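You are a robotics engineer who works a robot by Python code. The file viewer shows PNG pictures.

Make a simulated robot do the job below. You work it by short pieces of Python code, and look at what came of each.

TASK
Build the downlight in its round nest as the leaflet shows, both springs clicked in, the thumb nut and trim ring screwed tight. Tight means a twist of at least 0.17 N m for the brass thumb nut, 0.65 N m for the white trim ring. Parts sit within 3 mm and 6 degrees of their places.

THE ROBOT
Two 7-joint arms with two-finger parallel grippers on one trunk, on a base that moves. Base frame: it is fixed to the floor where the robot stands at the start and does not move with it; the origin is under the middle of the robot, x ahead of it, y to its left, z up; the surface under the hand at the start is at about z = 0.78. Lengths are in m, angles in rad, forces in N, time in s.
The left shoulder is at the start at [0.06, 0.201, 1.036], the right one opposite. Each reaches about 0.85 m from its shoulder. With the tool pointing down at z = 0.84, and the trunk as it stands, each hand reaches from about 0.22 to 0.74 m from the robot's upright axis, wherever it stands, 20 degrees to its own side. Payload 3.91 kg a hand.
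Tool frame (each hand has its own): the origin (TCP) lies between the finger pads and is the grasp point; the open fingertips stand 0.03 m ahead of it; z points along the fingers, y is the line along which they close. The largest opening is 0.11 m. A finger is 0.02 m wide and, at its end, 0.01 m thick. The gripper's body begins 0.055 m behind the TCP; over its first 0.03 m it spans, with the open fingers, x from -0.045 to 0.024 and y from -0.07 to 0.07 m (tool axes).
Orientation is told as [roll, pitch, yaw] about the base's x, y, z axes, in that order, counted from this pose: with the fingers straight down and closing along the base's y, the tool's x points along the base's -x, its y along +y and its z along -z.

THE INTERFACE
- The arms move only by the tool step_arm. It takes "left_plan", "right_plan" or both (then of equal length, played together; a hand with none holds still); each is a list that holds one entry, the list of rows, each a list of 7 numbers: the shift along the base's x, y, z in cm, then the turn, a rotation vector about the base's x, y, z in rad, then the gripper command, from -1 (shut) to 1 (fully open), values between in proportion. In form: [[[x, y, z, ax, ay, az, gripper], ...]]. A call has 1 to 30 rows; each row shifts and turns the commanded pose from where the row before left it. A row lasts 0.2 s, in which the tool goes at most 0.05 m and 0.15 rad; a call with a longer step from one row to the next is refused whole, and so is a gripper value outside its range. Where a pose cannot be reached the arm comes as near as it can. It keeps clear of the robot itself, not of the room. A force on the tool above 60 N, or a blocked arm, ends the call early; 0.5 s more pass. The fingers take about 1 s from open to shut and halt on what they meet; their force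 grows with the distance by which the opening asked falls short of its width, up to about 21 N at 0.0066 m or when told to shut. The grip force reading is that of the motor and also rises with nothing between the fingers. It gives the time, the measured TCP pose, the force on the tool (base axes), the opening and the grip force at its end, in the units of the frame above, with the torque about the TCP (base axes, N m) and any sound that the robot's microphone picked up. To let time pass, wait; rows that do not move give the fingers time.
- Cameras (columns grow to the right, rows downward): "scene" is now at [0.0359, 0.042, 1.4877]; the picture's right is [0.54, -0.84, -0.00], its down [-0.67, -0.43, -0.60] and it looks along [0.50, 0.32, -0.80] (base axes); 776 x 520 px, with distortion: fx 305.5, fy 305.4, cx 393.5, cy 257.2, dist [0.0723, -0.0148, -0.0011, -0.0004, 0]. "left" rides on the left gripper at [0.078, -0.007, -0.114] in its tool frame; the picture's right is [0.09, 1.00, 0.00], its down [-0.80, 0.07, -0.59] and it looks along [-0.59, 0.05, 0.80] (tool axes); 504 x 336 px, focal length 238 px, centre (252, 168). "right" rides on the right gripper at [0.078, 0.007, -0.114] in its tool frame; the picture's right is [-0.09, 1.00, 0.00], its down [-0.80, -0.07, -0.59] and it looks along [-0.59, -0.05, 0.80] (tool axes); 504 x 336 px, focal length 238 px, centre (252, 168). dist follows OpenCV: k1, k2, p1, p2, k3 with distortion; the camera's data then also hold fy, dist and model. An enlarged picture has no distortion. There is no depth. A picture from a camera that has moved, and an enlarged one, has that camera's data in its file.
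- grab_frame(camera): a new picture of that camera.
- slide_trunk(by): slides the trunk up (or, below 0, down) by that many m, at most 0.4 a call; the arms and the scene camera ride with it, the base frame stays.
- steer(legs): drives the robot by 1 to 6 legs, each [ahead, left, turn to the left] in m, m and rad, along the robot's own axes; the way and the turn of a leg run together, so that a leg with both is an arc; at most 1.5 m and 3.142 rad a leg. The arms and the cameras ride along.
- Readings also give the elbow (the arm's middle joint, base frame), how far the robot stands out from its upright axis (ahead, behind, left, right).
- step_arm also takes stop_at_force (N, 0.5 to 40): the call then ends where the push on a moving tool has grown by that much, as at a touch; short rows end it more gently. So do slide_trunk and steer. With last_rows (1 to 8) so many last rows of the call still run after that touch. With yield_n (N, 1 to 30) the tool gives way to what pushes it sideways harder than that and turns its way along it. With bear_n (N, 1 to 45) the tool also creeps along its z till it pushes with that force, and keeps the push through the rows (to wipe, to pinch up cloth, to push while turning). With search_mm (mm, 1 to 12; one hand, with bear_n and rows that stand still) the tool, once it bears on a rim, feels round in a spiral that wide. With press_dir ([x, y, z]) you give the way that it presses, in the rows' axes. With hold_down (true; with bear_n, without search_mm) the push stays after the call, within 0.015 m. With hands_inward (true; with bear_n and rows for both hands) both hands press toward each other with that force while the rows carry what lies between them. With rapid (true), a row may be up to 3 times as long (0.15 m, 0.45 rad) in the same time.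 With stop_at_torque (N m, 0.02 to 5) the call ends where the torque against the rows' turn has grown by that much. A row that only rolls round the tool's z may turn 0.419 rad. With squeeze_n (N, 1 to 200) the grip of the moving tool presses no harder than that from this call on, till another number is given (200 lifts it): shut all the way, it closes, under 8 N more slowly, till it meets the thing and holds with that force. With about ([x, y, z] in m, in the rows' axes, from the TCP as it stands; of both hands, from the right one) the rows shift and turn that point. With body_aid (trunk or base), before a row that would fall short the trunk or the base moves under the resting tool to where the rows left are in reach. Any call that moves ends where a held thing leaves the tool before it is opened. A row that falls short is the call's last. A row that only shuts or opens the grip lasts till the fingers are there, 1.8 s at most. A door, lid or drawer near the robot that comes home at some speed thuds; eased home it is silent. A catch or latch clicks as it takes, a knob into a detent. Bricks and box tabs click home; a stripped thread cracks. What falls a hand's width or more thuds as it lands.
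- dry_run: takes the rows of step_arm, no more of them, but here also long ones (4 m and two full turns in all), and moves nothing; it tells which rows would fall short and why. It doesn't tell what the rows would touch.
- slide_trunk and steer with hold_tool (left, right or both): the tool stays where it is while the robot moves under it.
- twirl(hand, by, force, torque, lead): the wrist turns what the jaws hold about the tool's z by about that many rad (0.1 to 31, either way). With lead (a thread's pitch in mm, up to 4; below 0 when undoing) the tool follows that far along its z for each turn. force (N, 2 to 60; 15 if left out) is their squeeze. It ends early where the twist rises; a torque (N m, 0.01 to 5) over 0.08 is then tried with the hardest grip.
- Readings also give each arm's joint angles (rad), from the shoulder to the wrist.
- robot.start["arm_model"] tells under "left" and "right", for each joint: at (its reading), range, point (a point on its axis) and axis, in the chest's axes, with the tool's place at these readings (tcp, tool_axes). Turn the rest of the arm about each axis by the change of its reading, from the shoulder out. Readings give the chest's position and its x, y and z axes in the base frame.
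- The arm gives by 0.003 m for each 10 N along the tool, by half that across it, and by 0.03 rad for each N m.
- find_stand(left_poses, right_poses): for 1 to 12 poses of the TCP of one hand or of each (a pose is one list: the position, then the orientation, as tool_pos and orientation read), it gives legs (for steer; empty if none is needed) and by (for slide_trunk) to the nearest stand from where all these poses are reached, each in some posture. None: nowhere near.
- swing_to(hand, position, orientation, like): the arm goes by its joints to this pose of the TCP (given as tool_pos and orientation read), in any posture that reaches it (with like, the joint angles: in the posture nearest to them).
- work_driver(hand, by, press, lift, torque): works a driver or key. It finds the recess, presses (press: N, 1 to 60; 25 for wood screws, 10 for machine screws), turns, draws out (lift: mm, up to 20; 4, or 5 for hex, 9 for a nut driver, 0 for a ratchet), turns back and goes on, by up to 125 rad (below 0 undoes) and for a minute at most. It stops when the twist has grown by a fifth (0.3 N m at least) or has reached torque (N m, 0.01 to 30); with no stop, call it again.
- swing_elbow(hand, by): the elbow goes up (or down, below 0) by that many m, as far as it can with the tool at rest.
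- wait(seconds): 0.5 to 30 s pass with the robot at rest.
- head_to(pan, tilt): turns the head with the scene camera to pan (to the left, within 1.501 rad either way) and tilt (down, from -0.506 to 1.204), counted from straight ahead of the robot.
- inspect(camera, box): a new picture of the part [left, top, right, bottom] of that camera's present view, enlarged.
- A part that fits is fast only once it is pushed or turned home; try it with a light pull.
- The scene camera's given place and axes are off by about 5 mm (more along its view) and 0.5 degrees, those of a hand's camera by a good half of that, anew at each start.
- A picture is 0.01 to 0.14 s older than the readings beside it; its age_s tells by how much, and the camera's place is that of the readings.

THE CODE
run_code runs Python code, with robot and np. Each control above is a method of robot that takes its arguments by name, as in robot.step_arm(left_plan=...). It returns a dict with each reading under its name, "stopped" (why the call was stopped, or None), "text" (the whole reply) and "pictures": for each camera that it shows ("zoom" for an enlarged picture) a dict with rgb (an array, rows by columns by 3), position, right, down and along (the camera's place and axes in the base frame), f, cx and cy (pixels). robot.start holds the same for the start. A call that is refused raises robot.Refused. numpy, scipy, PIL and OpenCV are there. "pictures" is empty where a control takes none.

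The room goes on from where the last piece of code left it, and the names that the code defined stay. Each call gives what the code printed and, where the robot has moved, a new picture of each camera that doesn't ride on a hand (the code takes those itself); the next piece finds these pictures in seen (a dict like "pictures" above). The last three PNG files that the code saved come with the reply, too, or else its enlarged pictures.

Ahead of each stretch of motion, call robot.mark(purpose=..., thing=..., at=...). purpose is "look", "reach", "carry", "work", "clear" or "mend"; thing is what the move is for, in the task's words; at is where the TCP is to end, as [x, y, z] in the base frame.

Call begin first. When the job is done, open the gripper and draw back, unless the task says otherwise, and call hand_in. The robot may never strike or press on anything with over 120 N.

Request:
begin()

```text
The code runs in /workdir/runs/start0.
t: 0.0
left_tool_pos: [0.342, 0.2865, 1.0466]
left_orientation: [-0.001, 0.003, -0.001]
left_ft_force: [0.3, -0.2, -0.2]
left_moment: [0.0, -0.01, -0.01]
left_gripper_width: 0.1099
left_grasp_force: 0.1
left_joint angles: [0.037, -0.038, 0.017, 1.957, -0.37, 1.237, 0.106]
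left_elbow: [0.0462, 0.3187, 1.3546]
right_tool_pos: [0.3766, -0.0022, 1.0981]
right_orientation: [0.0, 0.002, -0.001]
right_ft_force: [-0.1, -0.8, 0.2]
right_moment: [0.03, 0.02, 0.02]
right_gripper_width: 0.1098
right_grasp_force: 0.0
right_joint angles: [-0.775, 0.412, -0.072, 1.576, -0.239, 1.389, 0.777]
right_elbow: [0.1559, -0.2202, 1.362]
trunk travel left (down, up): [-0.48, 0.11]
robot x, y, heading: [-0.0037, -0.001, 0.0]
stands out: [0.43, 0.287, 0.381, 0.298]
chest position: [-0.0001, 0.0016, 1.0356]
chest axes: [[1.0, 0.0, -0.0012], [0.0, 1.0, -0.0007], [0.0012, 0.0007, 1.0]]
head pan, tilt: [0.569, 0.927]
at 0 s; pictures: scene
```

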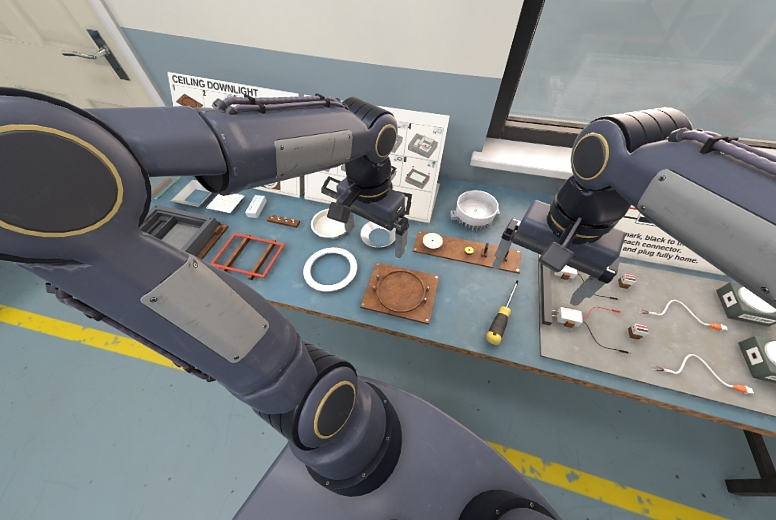

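```python
from PIL import Image
import json
def save(p,name):
    Image.fromarray(p['rgb']).save(name)
print(robot.start.keys())
print({k:v for k,v in robot.start['pictures']['scene'].items() if k!='rgb'})
l=robot.grab_frame(camera='left'); r=robot.grab_frame(camera='right')
print(l['text'])
save(l['pictures']['left'],'l.png'); save(r['pictures']['right'],'r.png')
z=robot.inspect(camera='scene',box=[290,170,550,350]); save(z['pictures']['zoom'],'z.png')
print({k:v for k,v in z['pictures']['zoom'].items() if k!='rgb'}, z['pictures']['zoom']['rgb'].shape)
print(robot.start['arm_model'])
```

```text
dict_keys(['stopped', 'text', 't', 'left_tool_pos', 'left_orientation', 'left_ft_force', 'left_moment', 'left_gripper_width', 'left_grasp_force', 'left_joint angles', 'left_elbow', 'right_tool_pos', 'right_orientation', 'right_ft_force', 'right_moment', 'right_gripper_width', 'right_grasp_force', 'right_joint angles', 'right_elbow', 'trunk travel left (down, up)', 'robot x, y, heading', 'stands out', 'chest position', 'chest axes', 'head pan, tilt', 'pictures', 'arm_model'])
{'position': array([0.0359, 0.042 , 1.4877]), 'right': array([ 5.386e-01, -8.426e-01, -1.000e-04]), 'down': array([-0.6747, -0.4312, -0.599 ]), 'along': array([ 0.5046,  0.3227, -0.8008]), 'f': 305.5, 'cx': 393.5, 'cy': 257.2, 'fy': 305.4, 'dist': array([ 0.0723, -0.0148, -0.0011, -0.0004,  0.    ]), 'model': 'radial', 'age_s': 0.035}
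taken
{'position': array([0.0359, 0.042 , 1.4877]), 'right': array([ 5.386e-01, -8.426e-01, -1.000e-04]), 'down': array([-0.6747, -0.4312, -0.599 ]), 'along': array([ 0.5046,  0.3227, -0.8008]), 'f': 887.4, 'cx': 313.5, 'cy': 251.4, 'age_s': 0.035} (519, 776, 3)
{'left': {'at': [0.03578, -0.0377, 0.01676, 1.95651, -0.37053, 1.23779, 0.10612], 'range': [[-2.25147, 2.25147], [-1.46608, 2.05949], [-2.56563, 2.56563], [0.03491, 2.6529], [-2.86234, 2.86234], [-2.00713, 2.00713], [-3.00197, 3.00197]], 'point': [[0.0589, 0.1456, -0.1508], [0.0588, 0.2007, 0.0004], [0.0548, 0.2353, 0.0957], [0.0456, 0.3159, 0.3179], [0.1395, 0.306, 0.2854], [0.339, 0.2848, 0.2163], [0.3391, 0.2848, 0.1463]], 'axis': [[-0.0011, 0.3423, 0.9396], [-0.0354, 0.939, -0.3421], [0.0388, -0.3408, -0.9394], [-0.0186, 0.9396, -0.3417], [-0.9403, 0.0997, 0.3256], [0.1058, 0.9944, 0.0008], [-0.0014, -0.0007, 1.0]], 'slides': [False, False, False, False, False, False, False], 'tcp': [0.3393, 0.2849, 0.0113], 'tool_axes': [[-1.0, -0.0001, -0.0014], [-0.0001, 1.0, 0.0007], [0.0014, 0.0007, -1.0]]}, 'right': {'at': [-0.77423, 0.41277, -0.07069, 1.57656, -0.23946, 1.38998, 0.7772], 'range': [[-2.25147, 2.25147], [-1.46608, 2.05949], [-2.56563, 2.56563], [0.03491, 2.6529], [-2.86234, 2.86234], [-2.00713, 2.00713], [-3.00197, 3.00197]], 'point': [[0.0589, -0.1468, -0.151], [0.0588, -0.2021, 0.0002], [0.0877, -0.2073, 0.0972], [0.1553, -0.2194, 0.3236], [0.2253, -0.1505, 0.3058], [0.3741, -0.0041, 0.268], [0.3742, -0.004, 0.198]], 'axis': [[0.0011, 0.3435, -0.9392], [-0.6994, 0.6715, 0.2448], [0.2856, -0.0513, 0.957], [-0.6514, 0.7221, 0.2331], [0.7013, 0.6902, -0.1784], [-0.7015, 0.7127, -0.0003], [0.0013, 0.0009, -1.0]], 'slides': [False, False, False, False, False, False, False], 'tcp': [0.3744, -0.0039, 0.063],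 'tool_axes': [[-1.0, -0.0002, -0.0013], [-0.0002, 1.0, 0.0009], [0.0013, 0.0009, -1.0]]}}
at 0 s; pictures: l.png, r.png, z.png
```

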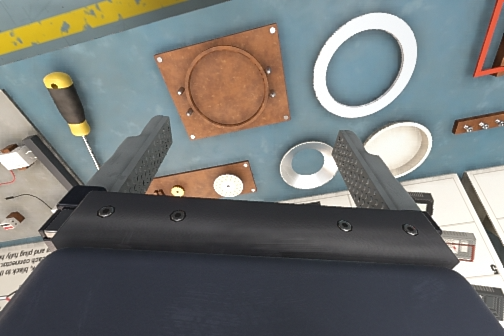

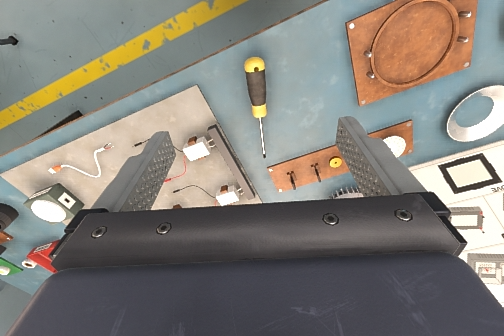

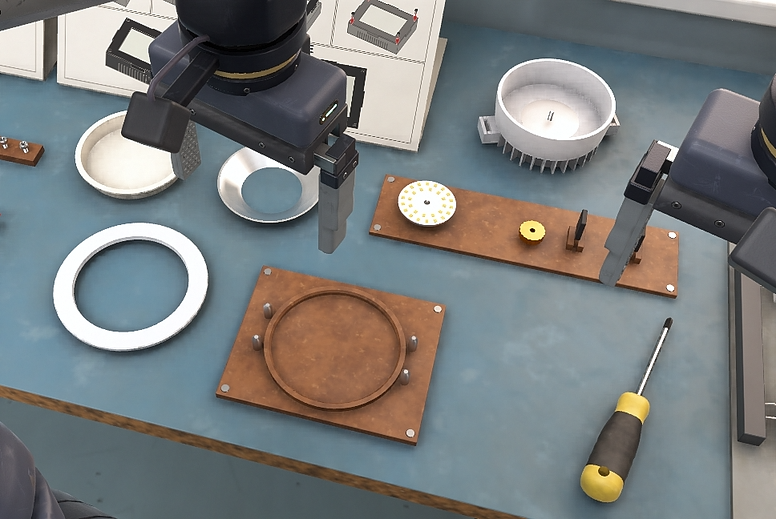

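```python
z=robot.inspect(camera='scene',box=[155,60,335,180]); save(z['pictures']['zoom'],'z1.png')
z=robot.inspect(camera='scene',box=[290,90,470,230]); save(z['pictures']['zoom'],'z2.png')
z=robot.inspect(camera='scene',box=[130,160,330,300]); save(z['pictures']['zoom'],'z3.png')
```

```text
at 0 s; pictures: z1.png, z2.png, z3.png
```

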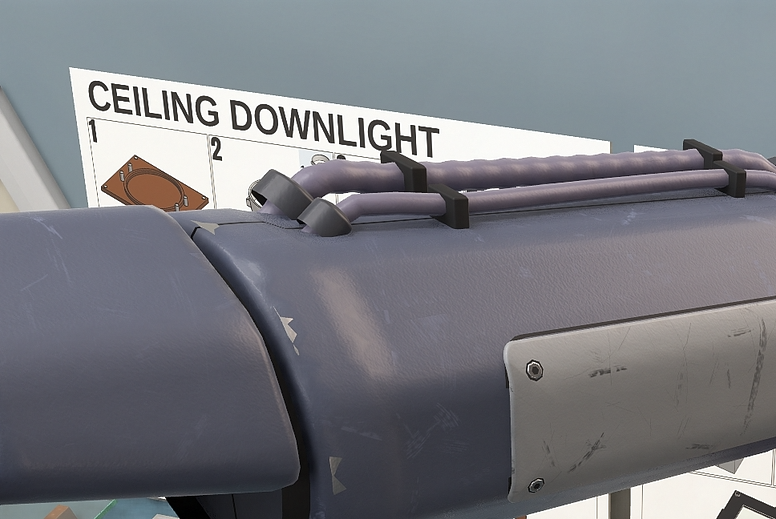

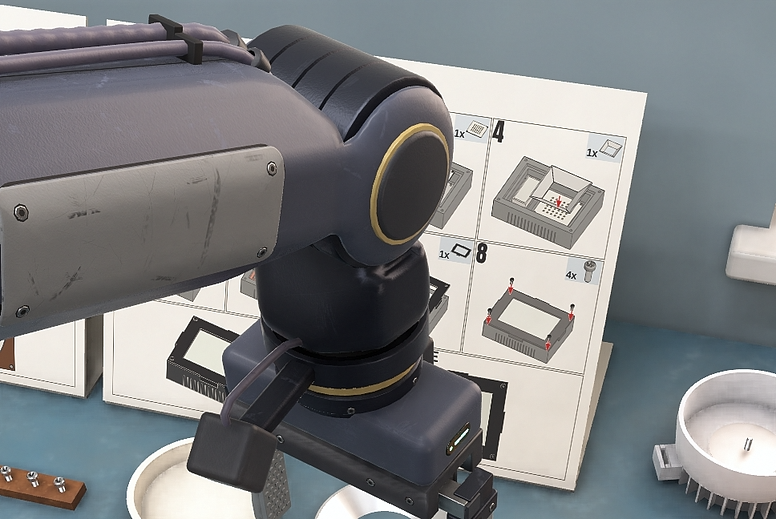

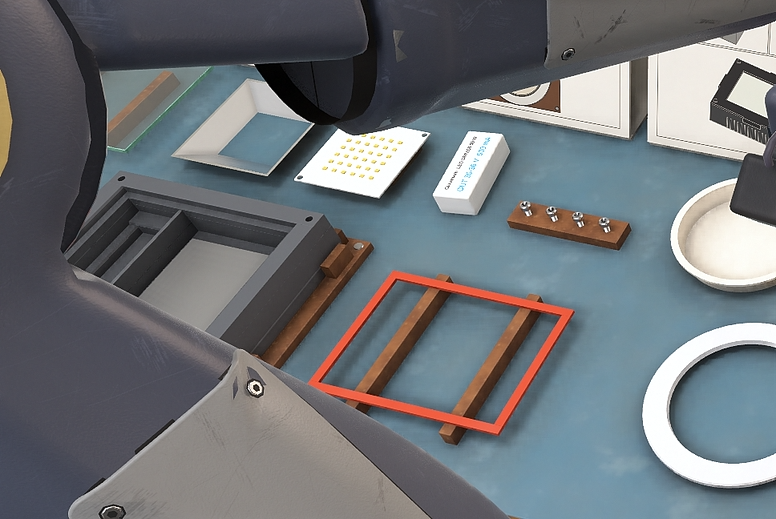

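```python
import cv2
from scipy.spatial.transform import Rotation as Rot
def ray(p,u,v):
    if 'dist' in p and p.get('dist') is not None:
        K=np.array([[p['f'],0,p['cx']],[0,p.get('fy',p['f']),p['cy']],[0,0,1]])
        x,y=cv2.undistortPoints(np.array([[[u,v]]],float),K,np.array(p['dist'],float))[0,0]
    else:
        x=(u-p['cx'])/p['f']; y=(v-p['cy'])/p.get('fy',p['f'])
    d=np.array(p['along'])+x*np.array(p['right'])+y*np.array(p['down'])
    return np.array(p['position'],float), d/np.linalg.norm(d)
def onz(p,u,v,z):
    o,d=ray(p,u,v); return o+d*(z-o[2])/d[2]
def proj(p,X):
    X=np.atleast_2d(X)-np.array(p['position'])
    M=np.array([p['right'],p['down'],p['along']])
    c=X@np.linalg.inv(M)
    x=c[:,0]/c[:,2]; y=c[:,1]/c[:,2]
    if 'dist' in p and p.get('dist') is not None:
        k1,k2,p1,p2,k3=p['dist']; r2=x*x+y*y; k=1+k1*r2+k2*r2*r2+k3*r2**3
        x,y=x*k+2*p1*x*y+p2*(r2+2*x*x), y*k+p1*(r2+2*y*y)+2*p2*x*y
    return np.c_[p['f']*x+p['cx'],p.get('fy',p['f'])*y+p['cy']]
S0=robot.start['pictures']['scene']
for n,(u,v) in dict(nest=(401,292),housing=(475,215),led=(432,241),nut=(469,250),sp1=(485,252),sp2=(504,255),ring=(330,269),refl=(379,236),diff=(331,224),leafL=(200,185),leafR=(300,198),edge1=(280,303),edge2=(700,412),driver=(497,330)).items():
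    print(n,onz(S0,u,v,0.79).round(3))
print(robot.start['text'])
```

```text
nest [0.39  0.245 0.79 ]
housing [0.754 0.196 0.79 ]
led [0.588 0.259 0.79 ]
nut [0.615 0.153 0.79 ]
sp1 [0.633 0.112 0.79 ]
sp2 [0.651 0.063 0.79 ]
ring [0.347 0.449 0.79 ]
refl [0.519 0.403 0.79 ]
diff [0.479 0.555 0.79 ]
leafL [0.381 1.03  0.79 ]
leafR [0.515 0.714 0.79 ]
edge1 [0.198 0.488 0.79 ]
edge2 [ 0.479 -0.395  0.79 ]
driver [ 0.425 -0.004  0.79 ]
t: 0.0
left_tool_pos: [0.342, 0.2865, 1.0466]
left_orientation: [-0.001, 0.003, -0.001]
left_ft_force: [0.3, -0.2, -0.2]
left_moment: [0.0, -0.01, -0.01]
left_gripper_width: 0.1099
left_grasp_force: 0.1
left_joint angles: [0.037, -0.038, 0.017, 1.957, -0.37, 1.237, 0.106]
left_elbow: [0.0462, 0.3187, 1.3546]
right_tool_pos: [0.3766, -0.0022, 1.0981]
right_orientation: [0.0, 0.002, -0.001]
right_ft_force: [-0.1, -0.8, 0.2]
right_moment: [0.03, 0.02, 0.02]
right_gripper_width: 0.1098
right_grasp_force: 0.0
right_joint angles: [-0.775, 0.412, -0.072, 1.576, -0.239, 1.389, 0.777]
right_elbow: [0.1559, -0.2202, 1.362]
trunk travel left (down, up): [-0.48, 0.11]
robot x, y, heading: [-0.0037, -0.001, 0.0]
stands out: [0.43, 0.287, 0.381, 0.298]
chest position: [-0.0001, 0.0016, 1.0356]
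chest axes: [[1.0, 0.0, -0.0012], [0.0, 1.0, -0.0007], [0.0012, 0.0007, 1.0]]
head pan, tilt: [0.569, 0.927]
at 0 s; pictures: none, as the robot has not moved
```

```python
Z={}
def zoom(cam,box,name):
    z=robot.inspect(camera=cam,box=[int(b) for b in box])['pictures']['zoom']; save(z,name+'.png'); Z[name]=z; return z
zoom('scene',[425,175,535,249],'hous0')
zoom('scene',[408,212,528,292],'tray0')
zoom('scene',[295,200,415,300],'rings0')
for k in Z: print(k,Z[k]['f'],Z[k]['rgb'].shape)
```

```text
hous0 2154.2 (519, 776, 3)
tray0 1986.5 (519, 776, 3)
rings0 1591.4 (519, 776, 3)
at 0 s; pictures: hous0.png, tray0.png, rings0.png
```

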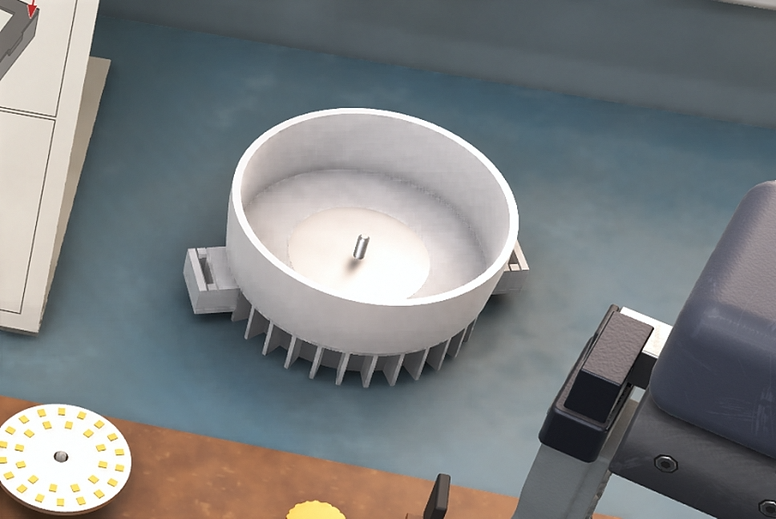

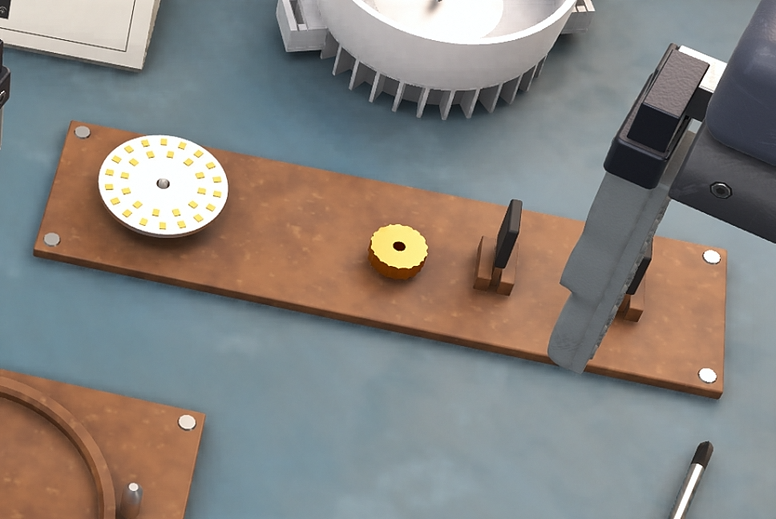

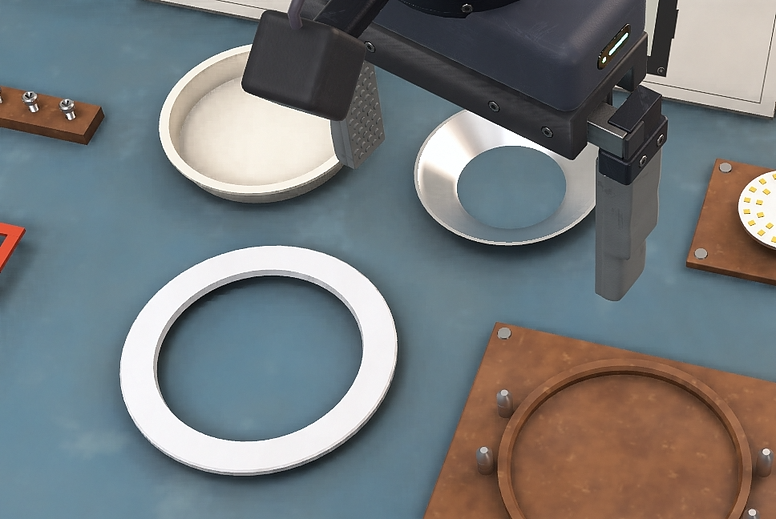

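```python
zoom('left',[140,10,320,150],'Lnest0')
zoom('left',[270,0,450,200],'Lrings0')
zoom('scene',[345,252,460,330],'nest0')
```

```text
at 0 s; pictures: Lnest0.png, Lrings0.png, nest0.png
```

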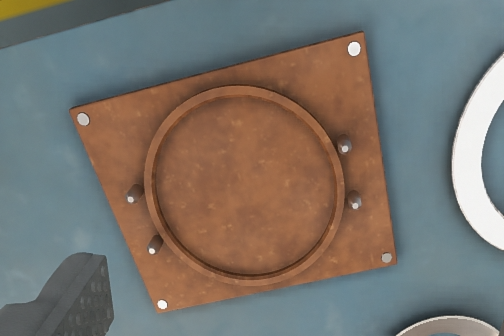

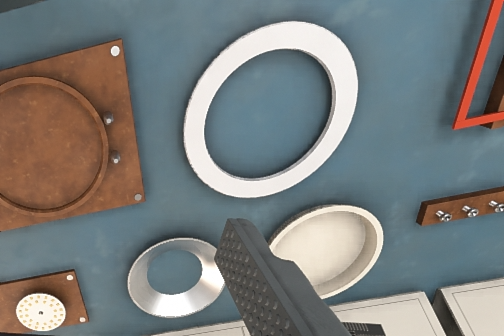

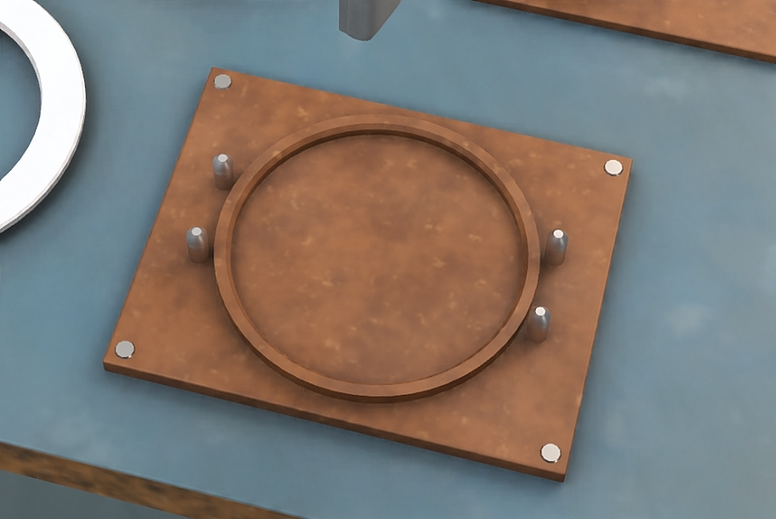

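```python
zoom('right',[260,110,420,210],'Rtray0')
zoom('right',[335,0,495,110],'Rnest0')
zoom('left',[140,140,270,215],'Ltray0')
```

```text
at 0 s; pictures: Rtray0.png, Rnest0.png, Ltray0.png
```

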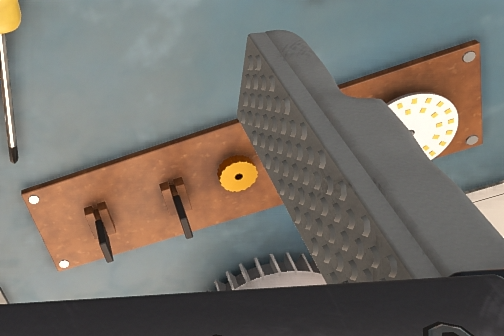

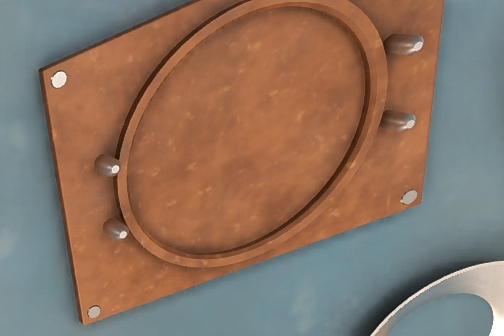

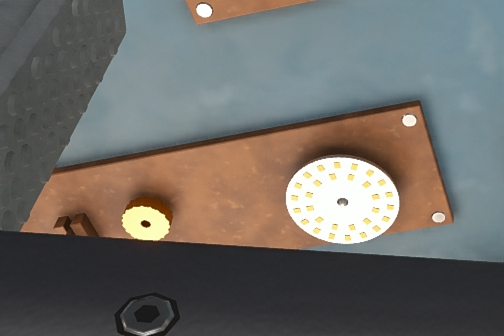

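```python
def tri(obs):
    A=np.zeros((3,3));b=np.zeros(3);rs=[]
    for p,(u,v) in obs:
        if isinstance(p,str): p=Z[p]
        o,d=ray(p,u,v);M=np.eye(3)-np.outer(d,d);A+=M;b+=M@o;rs.append((o,M))
    X=np.linalg.solve(A,b)
    return X,[round(float(np.linalg.norm(M@(X-o)))*1000,1) for o,M in rs]
np.set_printoptions(precision=4,suppress=True,linewidth=160)
OBS0={
'sFL':[('nest0',(222,81)),('Lnest0',(386,258)),('Rnest0',(409,197))],
'sFR':[('nest0',(613,167)),('Lnest0',(162,304)),('Rnest0',(94,312))],
'sNL':[('nest0',(125,349)),('Lnest0',(353,48))],
'sNR':[('nest0',(551,452)),('Lnest0',(83,119)),('Rnest0',(59,79))],
'pFL':[('nest0',(222,157)),('Lnest0',(356,206)),('Rnest0',(411,122))],
'pNL':[('nest0',(196,231)),('Lnest0',(345,148)),('Rnest0',(419,44))],
'pFR':[('nest0',(558,233)),('Lnest0',(152,251)),('Rnest0',(123,234))],
'pNR':[('nest0',(540,311)),('Lnest0',(130,199)),('Rnest0',(116,168))],
'led':[('tray0',(163,183)),('Ltray0',(342.5,202))],
'nut':[('tray0',(399,246)),('Ltray0',(146,224)),('Rtray0',(239,176.5))],
'tFL':[('tray0',(82,132)),('Ltray0',(439,217)),('Rtray0',(473,140))],
'tNL':[('tray0',(52,239)),('Ltray0',(409,120)),('Rtray0',(469,57))],
'tFR':[('tray0',(711,257)),('Rtray0',(63,264))],
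'tNR':[('tray0',(707,375)),('Rtray0',(34,200))],
}
for k,o in OBS0.items(): print(k,*tri(o))
```

```text
sFL [0.4259 0.3475 0.7946] [3.0, 2.5, 0.6]
sFR [0.4783 0.1913 0.7902] [3.4, 2.2, 1.4]
sNL [0.3035 0.3078 0.7944] [2.5, 2.5]
sNR [0.3544 0.1516 0.7909] [3.1, 2.0, 1.2]
pFL [0.3855 0.3194 0.8116] [3.4, 2.6, 1.2]
pNL [0.352  0.3083 0.8122] [3.1, 2.5, 0.9]
pFR [0.4284 0.1912 0.8079] [3.3, 2.0, 1.4]
pNR [0.3944 0.1802 0.8089] [3.2, 2.0, 1.3]
led [0.5897 0.2589 0.7885] [2.0, 2.0]
nut [0.6072 0.1547 0.7961] [3.8, 1.8, 2.3]
tFL [0.5954 0.3089 0.7892] [4.3, 2.7, 1.9]
tNL [0.5328 0.2884 0.7892] [4.0, 2.7, 1.5]
tFR [0.6418 0.0339 0.8342] [1.1, 1.1]
tNR [0.5803 0.016  0.8397] [0.4, 0.4]
at 0 s; pictures: none, as the robot has not moved
```

```python
from scipy.optimize import least_squares
from scipy import ndimage as ndi
def circ2(P):
    P=np.array(P)[:,:2];A=np.c_[2*P,np.ones(len(P))];s=np.linalg.lstsq(A,(P**2).sum(1),rcond=None)[0]
    r=np.sqrt(s[2]+s[0]**2+s[1]**2);return s[0],s[1],r,np.std(np.linalg.norm(P-s[:2],axis=1))
def circz(p,pts,z):
    if isinstance(p,str):p=Z[p]
    return np.array(circ2([onz(p,u,v,z) for u,v in pts]))
fins=[(247,338),(265,354),(287,368),(311,378),(338,385),(365,387),(391,385),(415,380),(437,370),(453,358)]
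print('fins',circz('hous0',fins,0.783))
rim=[(231,192),(352,108),(519,222),(395,305),(260,250),(480,160),(280,124),(490,276)]
for z in (0.82,0.83,0.84,0.85): print(z,circz('hous0',rim,z))
print('nest in',circz('nest0',[(231,250),(380,123),(527,255),(375,385),(270,160),(490,168),(480,350),(270,340)],0.798))
print('ring out',circz('rings0',[(120,370),(275,246),(397,345),(245,470)],0.795),'in',circz('rings0',[(153,365),(272,270),(364,347),(248,440)],0.795))
print('diff',circz('rings0',[(160,120),(250,194),(240,46),(185,168),(325,174)],0.797))
print('refl',circz('rings0',[(415,172),(510,244),(460,112),(590,210),(445,225)],0.80),circz('rings0',[(457,186),(512,146),(566,187),(512,229)],0.783))
for z in (0.81,0.82):print([onz(Z['hous0'],u,v,z) for u,v in [(188,248),(197,290),(529,269),(518,240)]])
```

```text
fins [0.7509 0.197  0.0558 0.0001]
0.82 [0.7716 0.2025 0.0623 0.001 ]
0.83 [0.7606 0.2001 0.0613 0.001 ]
0.84 [0.7496 0.1977 0.0604 0.001 ]
0.85 [0.7385 0.1953 0.0595 0.001 ]
nest in [0.3934 0.2474 0.0587 0.0006]
ring out [0.3481 0.4474 0.0724 0.0004] in [0.3483 0.4478 0.0551 0.0004]
diff [0.4832 0.5532 0.0616 0.001 ]
refl [0.5228 0.4051 0.0548 0.0001] [0.5239 0.4061 0.0318 0.    ]
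[array([0.712 , 0.2625, 0.81  ]), array([0.6908, 0.2478, 0.81  ]), array([0.781 , 0.1304, 0.81  ]), array([0.7956, 0.1411, 0.81  ])]
[array([0.702 , 0.2593, 0.82  ]), array([0.6812, 0.2447, 0.82  ]), array([0.77  , 0.1291, 0.82  ]), array([0.7844, 0.1396, 0.82  ])]
at 0 s; pictures: none, as the robot has not moved
```

```python
R0=np.array([[-1,0,0],[0,1,0],[0,0,-1.]])
ST={'last':robot.start}
def last(): return ST['last']
def pose(h='left',r=None):
    r=r or last()
    return np.array(r[h+'_tool_pos'],float), Rot.from_euler('xyz',r[h+'_orientation'])
def g_of(w): return float(np.clip(w/0.11*2-1,-1,1))
def yawR(deg): return Rot.from_euler('z',deg,degrees=True)
def rows_to(p0,R_0,p1,R_1,g0,g1,step=0.04,astep=0.13,n=None):
    d=np.array(p1)-np.array(p0); rv=(R_1*R_0.inv()).as_rotvec()
    n=n or max(1,int(np.ceil(np.linalg.norm(d)/step)),int(np.ceil(np.linalg.norm(rv)/astep)))
    return [[*map(float,d*100/n),*map(float,rv/n),float(g0+(g1-g0)*(i+1)/n)] for i in range(n)]
p0,Rr=pose()
for tgt,yaw in [((0.700,0.163),-54),((0.690,0.185),-78),((0.689,0.197),-90)]:
    rows=rows_to(p0,Rr,[*tgt,0.90],yawR(yaw),1,0)+rows_to([*tgt,0.90],yawR(yaw),[*tgt,0.84],yawR(yaw),0,0,step=0.02)
    print(tgt,robot.dry_run(left_plan=[rows])['text'])
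```

```text
(0.7, 0.163) every row is in reach
(0.69, 0.185) every row is in reach
(0.689, 0.197) every row is in reach
at 0 s; pictures: scene
```

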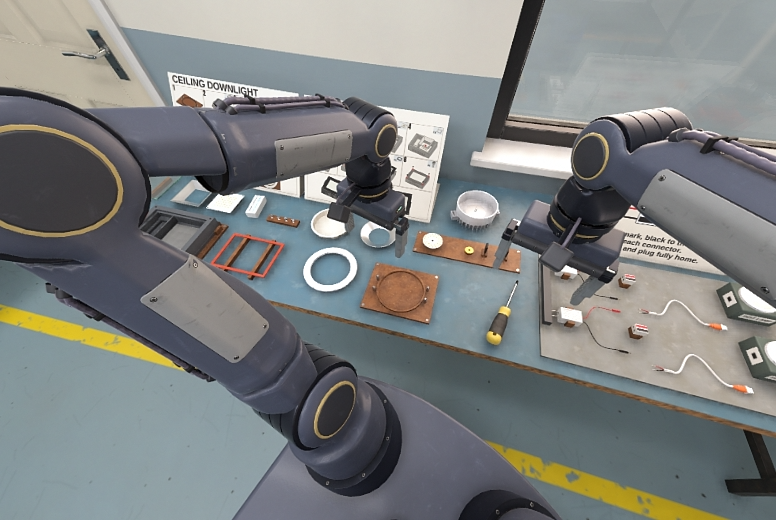

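```python
G={'left':1.0,'right':1.0}
def brief(r,h='left'):
    print('t',r['t'],'pos',r[h+'_tool_pos'],'ori',np.degrees(r[h+'_orientation']).round(1),'F',r[h+'_ft_force'],'M',r[h+'_moment'],'w',r[h+'_gripper_width'],'gf',r[h+'_grasp_force'],'stopped:',r['stopped'])
    known=('t:','left_','right_','trunk travel','robot x','stands out','chest ','head pan')
    for l in r['text'].split('\n'):
        if not l.startswith(known): print('   >',l)
def step(rows,h='left',**kw):
    r=robot.step_arm(**{h+'_plan':[rows]},**kw); ST['last']=r; G[h]=rows[-1][6]; brief(r,h); return r
def path_rows(wps,h='left',v=0.04,w=0.13,ease=True,start=None,g0=None):
    """wps: list of (pos,Rot or None,width or None); flowing path with rounded corners"""
    p,R=start or pose(h); g=G[h] if g0 is None else g0
    P=[p];Rs=[R];Gs=[g]
    for q,Rq,wd in wps:
        P.append(np.array(q,float));Rs.append(Rs[-1] if Rq is None else Rq);Gs.append(Gs[-1] if wd is None else g_of(wd))
    T=[0];RV=[np.zeros(3)]
    for i in range(1,len(P)):
        rv=(Rs[i]*Rs[i-1].inv()).as_rotvec()
        T.append(T[-1]+max(np.linalg.norm(P[i]-P[i-1])/v,np.linalg.norm(rv)/w,0.3))
    T=np.array(T);tot=T[-1]
    n=int(np.ceil(tot+(1.0 if ease and tot>0.6 else 0)))
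    wt=np.ones(n)
    if ease and n>=3: wt[0]=wt[-1]=0.5
    ts=np.cumsum(wt)/wt.sum()*tot
    from scipy.spatial.transform import Slerp
    sl=Slerp(T,Rot.concatenate(Rs));P=np.array(P)
    rows=[];pp=p;Rp=R
    for t in ts:
        t=min(t,tot)
        q=np.array([np.interp(t,T,P[:,k]) for k in range(3)]);Rq=sl([t])[0]
        rows.append([*map(float,(q-pp)*100),*map(float,(Rq*Rp.inv()).as_rotvec()),float(np.clip(np.interp(t,T,Gs),-1,1))]);pp=q;Rp=Rq
    return rows
def go(wps,h='left',v=0.04,w=0.13,ease=True,**kw):
    rows=path_rows(wps,h,v,w,ease)
    for i in range(0,len(rows),30):
        r=step(rows[i:i+30],h,**kw)
        if r['stopped']: break
    return r
def frame(cam,name):
    p=robot.grab_frame(camera=cam)['pictures'][cam]; save(p,name+'.png'); Z[name]=p; CAM[name]=cam; RD[name]=last(); return p
CAM={k:('left' if k[0]=='L' else 'right' if k[0]=='R' else 'scene') for k in Z}; RD={k:robot.start for k in Z}
def zoom(cam,box,name):
    z=robot.inspect(camera=cam,box=[int(round(b)) for b in box])['pictures']['zoom']; save(z,name+'.png'); Z[name]=z; CAM[name]=cam; RD[name]=last(); return z
robot.mark(purpose='reach',thing='downlight housing',at=[0.690,0.160,0.925])
r=go([((0.690,0.160,0.925),yawR(-54),0.045)])
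print(r['text'])
frame('left','L1')
```

```text
t 3.3 pos [0.6882, 0.1602, 0.9233] ori [  0.2  -0.2 -53.9] F [-0.8, -0.3, -0.8] M [-0.02, -0.01, 0.0] w 0.0453 gf 0.0 stopped: None
   > left joints allow a turn about the tool's z of: [2.269, -3.84]
t: 3.3
left_tool_pos: [0.6882, 0.1602, 0.9233]
left_orientation: [0.003, -0.004, -0.941]
left_ft_force: [-0.8, -0.3, -0.8]
left_moment: [-0.02, -0.01, 0.0]
left_gripper_width: 0.0453
left_grasp_force: 0.0
left_joint angles: [-0.079, 1.237, 0.161, 0.456, -0.501, 1.504, -0.761]
left_elbow: [0.3796, 0.215, 1.1487]
right_tool_pos: [0.3768, -0.0027, 1.098]
right_orientation: [0.0, 0.002, -0.001]
right_ft_force: [0.2, -0.5, 0.0]
right_moment: [0.0, -0.02, 0.02]
right_gripper_width: 0.1098
right_grasp_force: 0.1
right_joint angles: [-0.777, 0.41, -0.07, 1.58, -0.239, 1.391, 0.778]
right_elbow: [0.1532, -0.2174, 1.3582]
left joints allow a turn about the tool's z of: [2.269, -3.84]
trunk travel left (down, up): [-0.48, 0.11]
robot x, y, heading: [-0.0037, -0.001, 0.0]
stands out: [0.748, 0.287, 0.287, 0.299]
chest position: [0.0024, -0.0002, 1.0368]
chest axes: [[1.0, 0.0, -0.0024], [0.0, 1.0, -0.0003], [0.0024, 0.0003, 1.0]]
head pan, tilt: [0.569, 0.927]
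at 3 s; pictures: scene, L1.png
```

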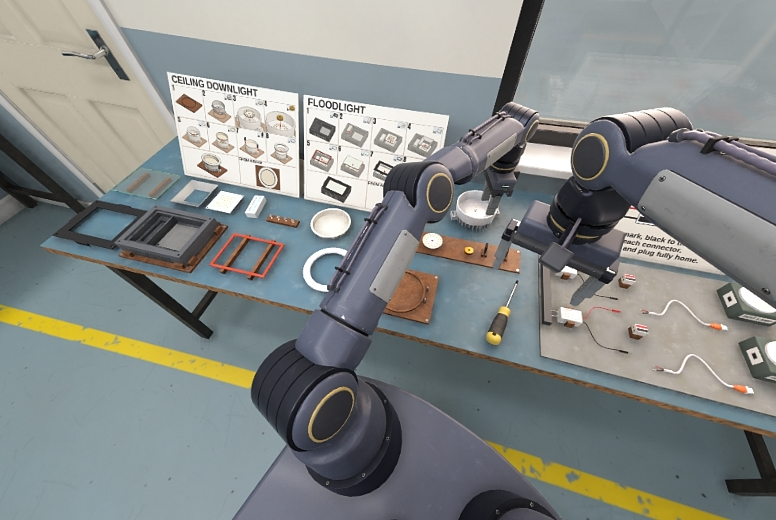

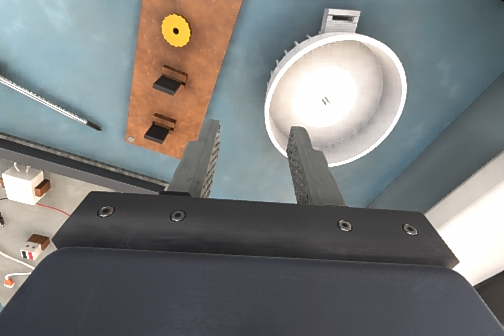

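```python
zoom('scene',[160,65,310,200],'leaf')
zoom('scene',[168,82,248,136],'leaf1')
zoom('scene',[225,88,305,142],'leaf2')
```

```text
at 3 s; pictures: leaf.png, leaf1.png, leaf2.png
```

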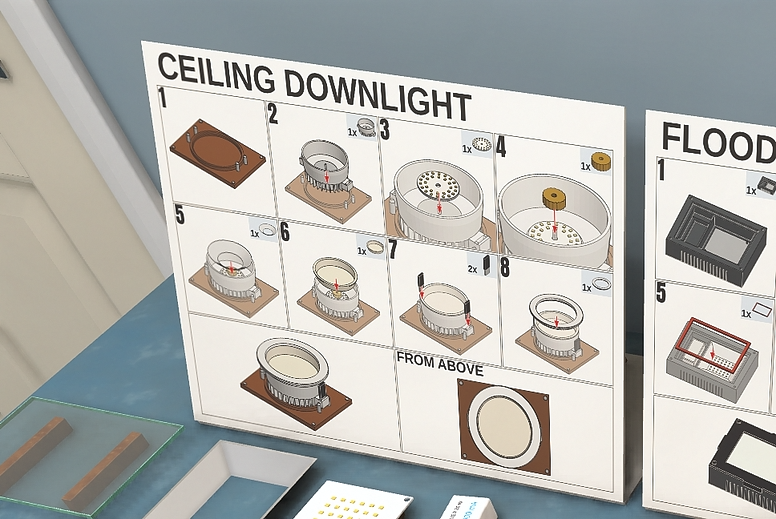

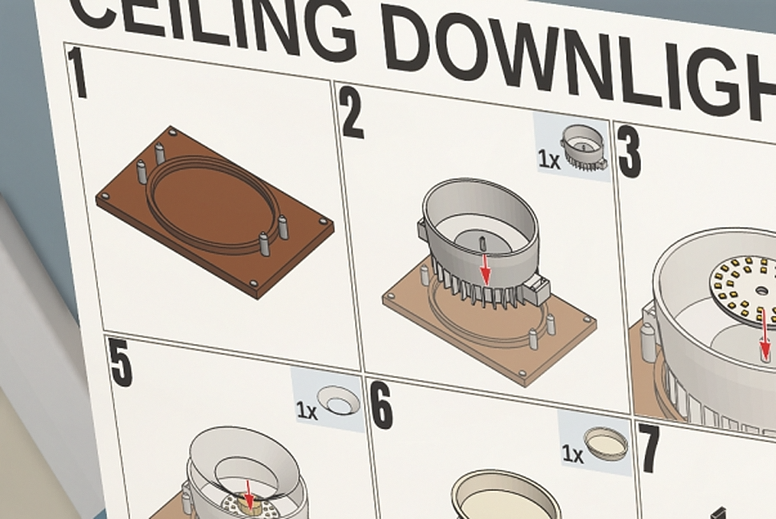

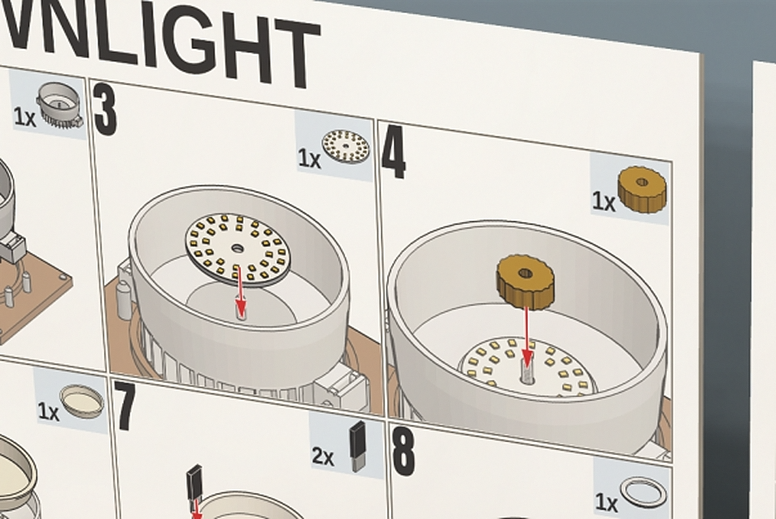

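```python
zoom('scene',[170,112,250,166],'leaf3')
zoom('scene',[225,120,305,174],'leaf4')
zoom('scene',[190,140,300,200],'leaf5')
```

```text
at 3 s; pictures: leaf3.png, leaf4.png, leaf5.png
```

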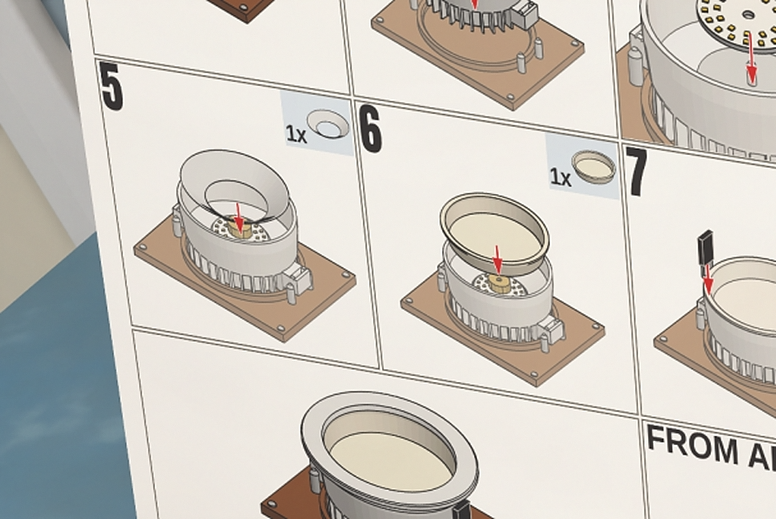

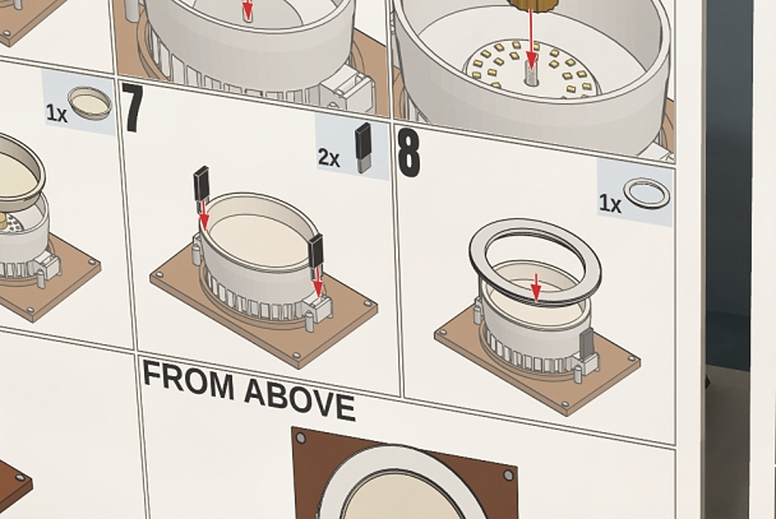

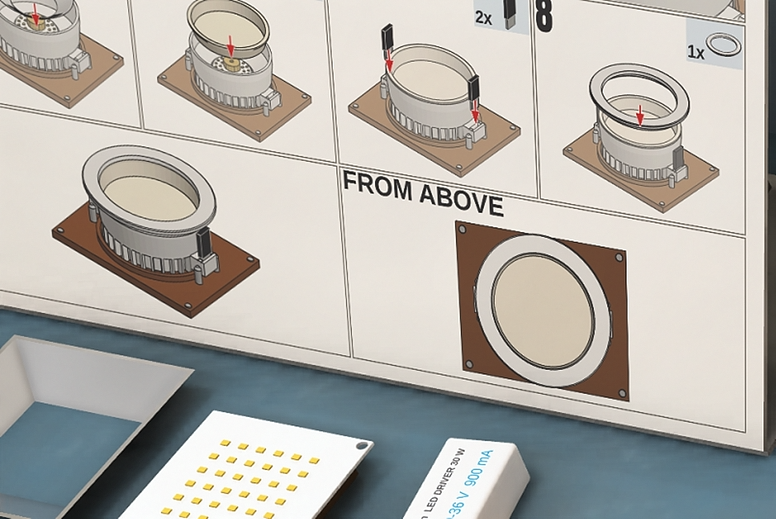

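```python
zoom('left',[250,0,420,175],'Lhous1')
zoom('left',[110,0,240,155],'Ltray1')
zoom('scene',[300,200,366,244],'diff1')
```

```text
at 3 s; pictures: Lhous1.png, Ltray1.png, diff1.png
```

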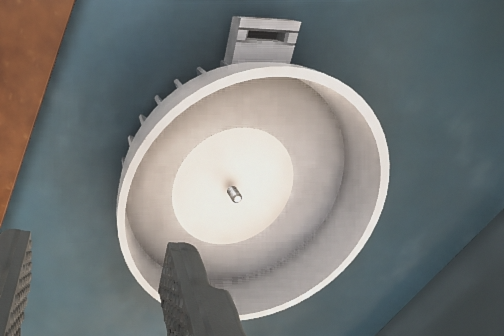

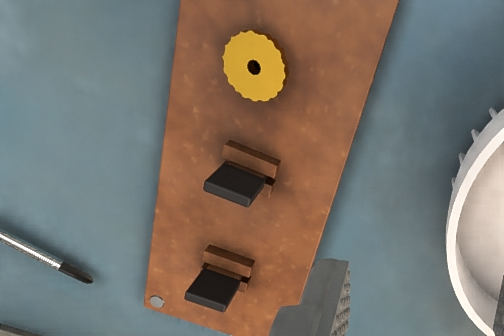

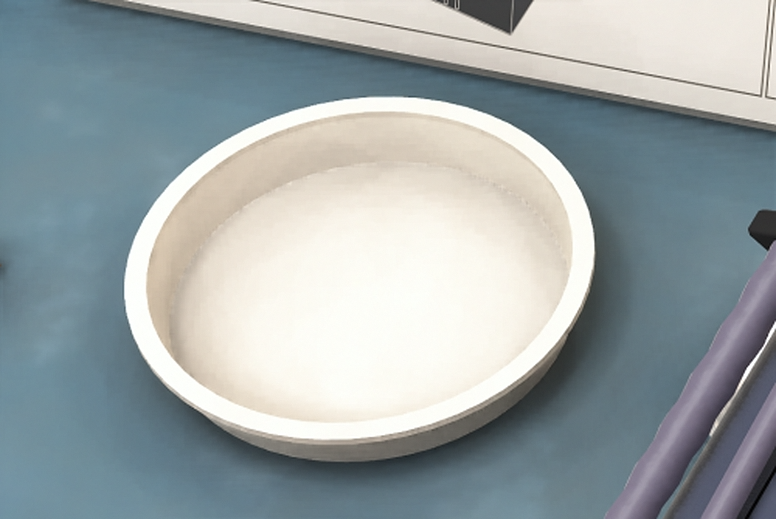

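```python
zoom('left',[300,0,384,56],'Lear1')
zoom('left',[285,72,369,128],'Lstud1')
zoom('left',[115,60,215,150],'Lspr1')
```

```text
at 3 s; pictures: Lear1.png, Lstud1.png, Lspr1.png
```

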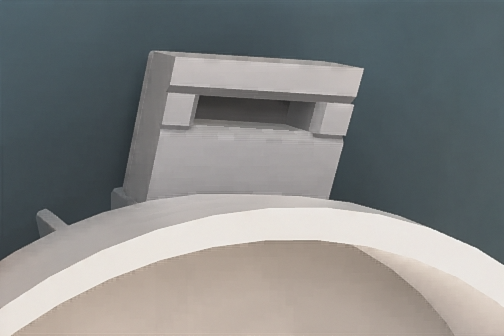

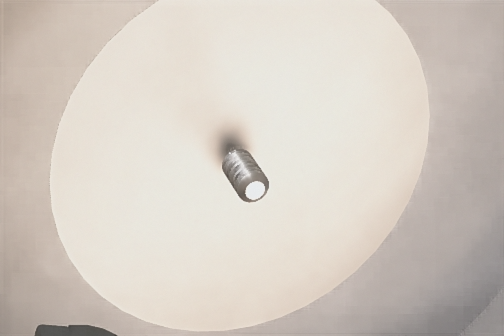

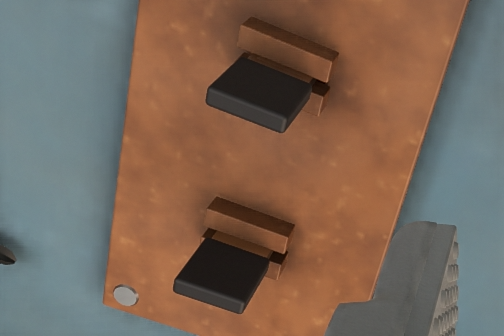

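```python
from PIL import ImageDraw
PAR={'scene':np.zeros(6),'left':np.zeros(6),'right':np.zeros(6)}
PRI={'scene':(np.zeros(6),np.array([.004,.004,.007,.007,.007,.007])),'left':(np.zeros(6),np.array([.0025,.0025,.004,.004,.004,.004])),'right':(np.zeros(6),np.array([.0025,.0025,.004,.004,.004,.004]))}
def cam(name,P=None):
    P=P or PAR; p=Z[name]; c=P[CAM[name]]
    M=np.array([p['right'],p['down'],p['along']]).T
    U,_,Vt=np.linalg.svd(M);M=U@Vt
    o=np.array(p['position'])+M@c[:3]; M=M@Rot.from_rotvec(c[3:]).as_matrix()
    k='shot_%s_%.2f'%(CAM[name],RD[name]['t'])
    if k in P:
        s=P[k]; o=o+s[:3]; M=Rot.from_rotvec(s[3:]).as_matrix()@M
    q={k:v for k,v in p.items()}; q.update(position=o,right=M[:,0],down=M[:,1],along=M[:,2]); return q
def rays(p,uv):
    uv=np.atleast_2d(np.array(uv,float))
    if p.get('dist') is not None:
        K=np.array([[p['f'],0,p['cx']],[0,p.get('fy',p['f']),p['cy']],[0,0,1]])
        xy=cv2.undistortPoints(uv[:,None,:],K,np.array(p['dist'],float))[:,0]
    else: xy=(uv-[p['cx'],p['cy']])/p['f']
    d=np.array(p['along'])+xy[:,:1]*np.array(p['right'])+xy[:,1:]*np.array(p['down'])
    return np.array(p['position']),d/np.linalg.norm(d,axis=1,keepdims=True)
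def cpts(c,a): return np.c_[c[0]+c[3]*np.cos(a),c[1]+c[3]*np.sin(a),np.full(len(a),c[2])]
def edge_ell(name,pts,win=4,sign=0,n=120,tol=0.9,chan=None,minv=4):
    """refine an ellipse given >=5 rough px; returns inlier edge px. sign>0: brighter outward"""
    im=Z[name]['rgb'].astype(float); g=im.mean(2) if chan is None else im@np.array(chan); g=ndi.gaussian_filter(g,0.7)
    e=cv2.fitEllipse(np.array(pts,np.float32))
    for it in range(3):
        (x,y),(A,B),th=e; th=np.radians(th);a=np.linspace(0,2*np.pi,n,endpoint=False)
        Rm=np.array([[np.cos(th),-np.sin(th)],[np.sin(th),np.cos(th)]])
        Pp=np.c_[A/2*np.cos(a),B/2*np.sin(a)]@Rm.T+[x,y]; N=np.c_[B*np.cos(a),A*np.sin(a)]@Rm.T; N/=np.linalg.norm(N,axis=1,keepdims=True)
        w=win if it==0 else min(win,2.5)
        s=np.arange(-w,w+.01,0.1); out=[]
        for q,nn in zip(Pp,N):
            L=q+s[:,None]*nn
            if L.min()<2 or L[:,0].max()>g.shape[1]-3 or L[:,1].max()>g.shape[0]-3: continue
            f=lambda L: ndi.map_coordinates(g,[L[:,1],L[:,0]],order=1)
            d=ndi.gaussian_filter1d(f(L+0.5*nn)-f(L-0.5*nn),4); d=np.abs(d) if sign==0 else d*sign
            i=d.argmax()
            if d[i]>minv and 0<i<len(s)-1: out.append(L[i])
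        out=np.array(out); keep=np.ones(len(out),bool)
        for k in range(6):
            (x,y),(A,B),th=e if k==0 else cv2.fitEllipse(out[keep].astype(np.float32)); t=np.radians(th)
            Q=(out-[x,y])@np.array([[np.cos(t),-np.sin(t)],[np.sin(t),np.cos(t)]])
            F=(Q[:,0]/(A/2))**2+(Q[:,1]/(B/2))**2-1; dd=np.abs(F)/np.hypot(2*Q[:,0]/(A/2)**2,2*Q[:,1]/(B/2)**2)
            keep=dd<max(tol,w*0.6**k)
        e=cv2.fitEllipse(out[keep].astype(np.float32))
    return out[keep]
def show(name,sets,out=None,sc=2):
    im=Image.fromarray(Z[name]['rgb']); im=im.resize((im.width*sc,im.height*sc),Image.BICUBIC); d=ImageDraw.Draw(im)
    for S,c in zip(sets,['red','lime','blue','magenta','cyan','orange','yellow','black']*3):
        for u,v in np.atleast_2d(S):
            u=(u+.5)*sc;v=(v+.5)*sc; d.ellipse([u-1.3,v-1.3,u+1.3,v+1.3],fill=c)
    im.save(out or name+'_o.png')
E={}
E['hous0','ro']=edge_ell('hous0',[(231,192),(352,108),(519,222),(395,305),(280,124),(490,276),(300,281)],5,-1)
E['hous0','ri']=edge_ell('hous0',[(240,192),(355,113),(510,222),(393,298),(300,273),(480,272)],3,1)
E['Lhous1','ro']=edge_ell('Lhous1',[(117,215),(280,67),(389,165),(250,318),(160,120),(340,272),(135,275),(355,92)],4,-1)
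E['Lhous1','ri']=edge_ell('Lhous1',[(126,215),(280,77),(381,165),(250,312),(166,127),(335,267),(141,272),(349,100)],4,1)
E['Lhous1','pad']=edge_ell('Lhous1',[(172,197),(245,128),(294,175),(222,244),(195,148),(275,220)],3,-1,minv=1.5)
E['hous0','pad']=edge_ell('hous0',[(288,248),(348,207),(431,265),(400,222),(305,218),(420,290)],3,-1,minv=1.5)
show('hous0',[E['hous0',k] for k in ('ro','ri','pad')]);show('Lhous1',[E['Lhous1',k] for k in ('ro','ri','pad')])
```

```text
at 3 s; pictures: hous0_o.png, Lhous1_o.png
```

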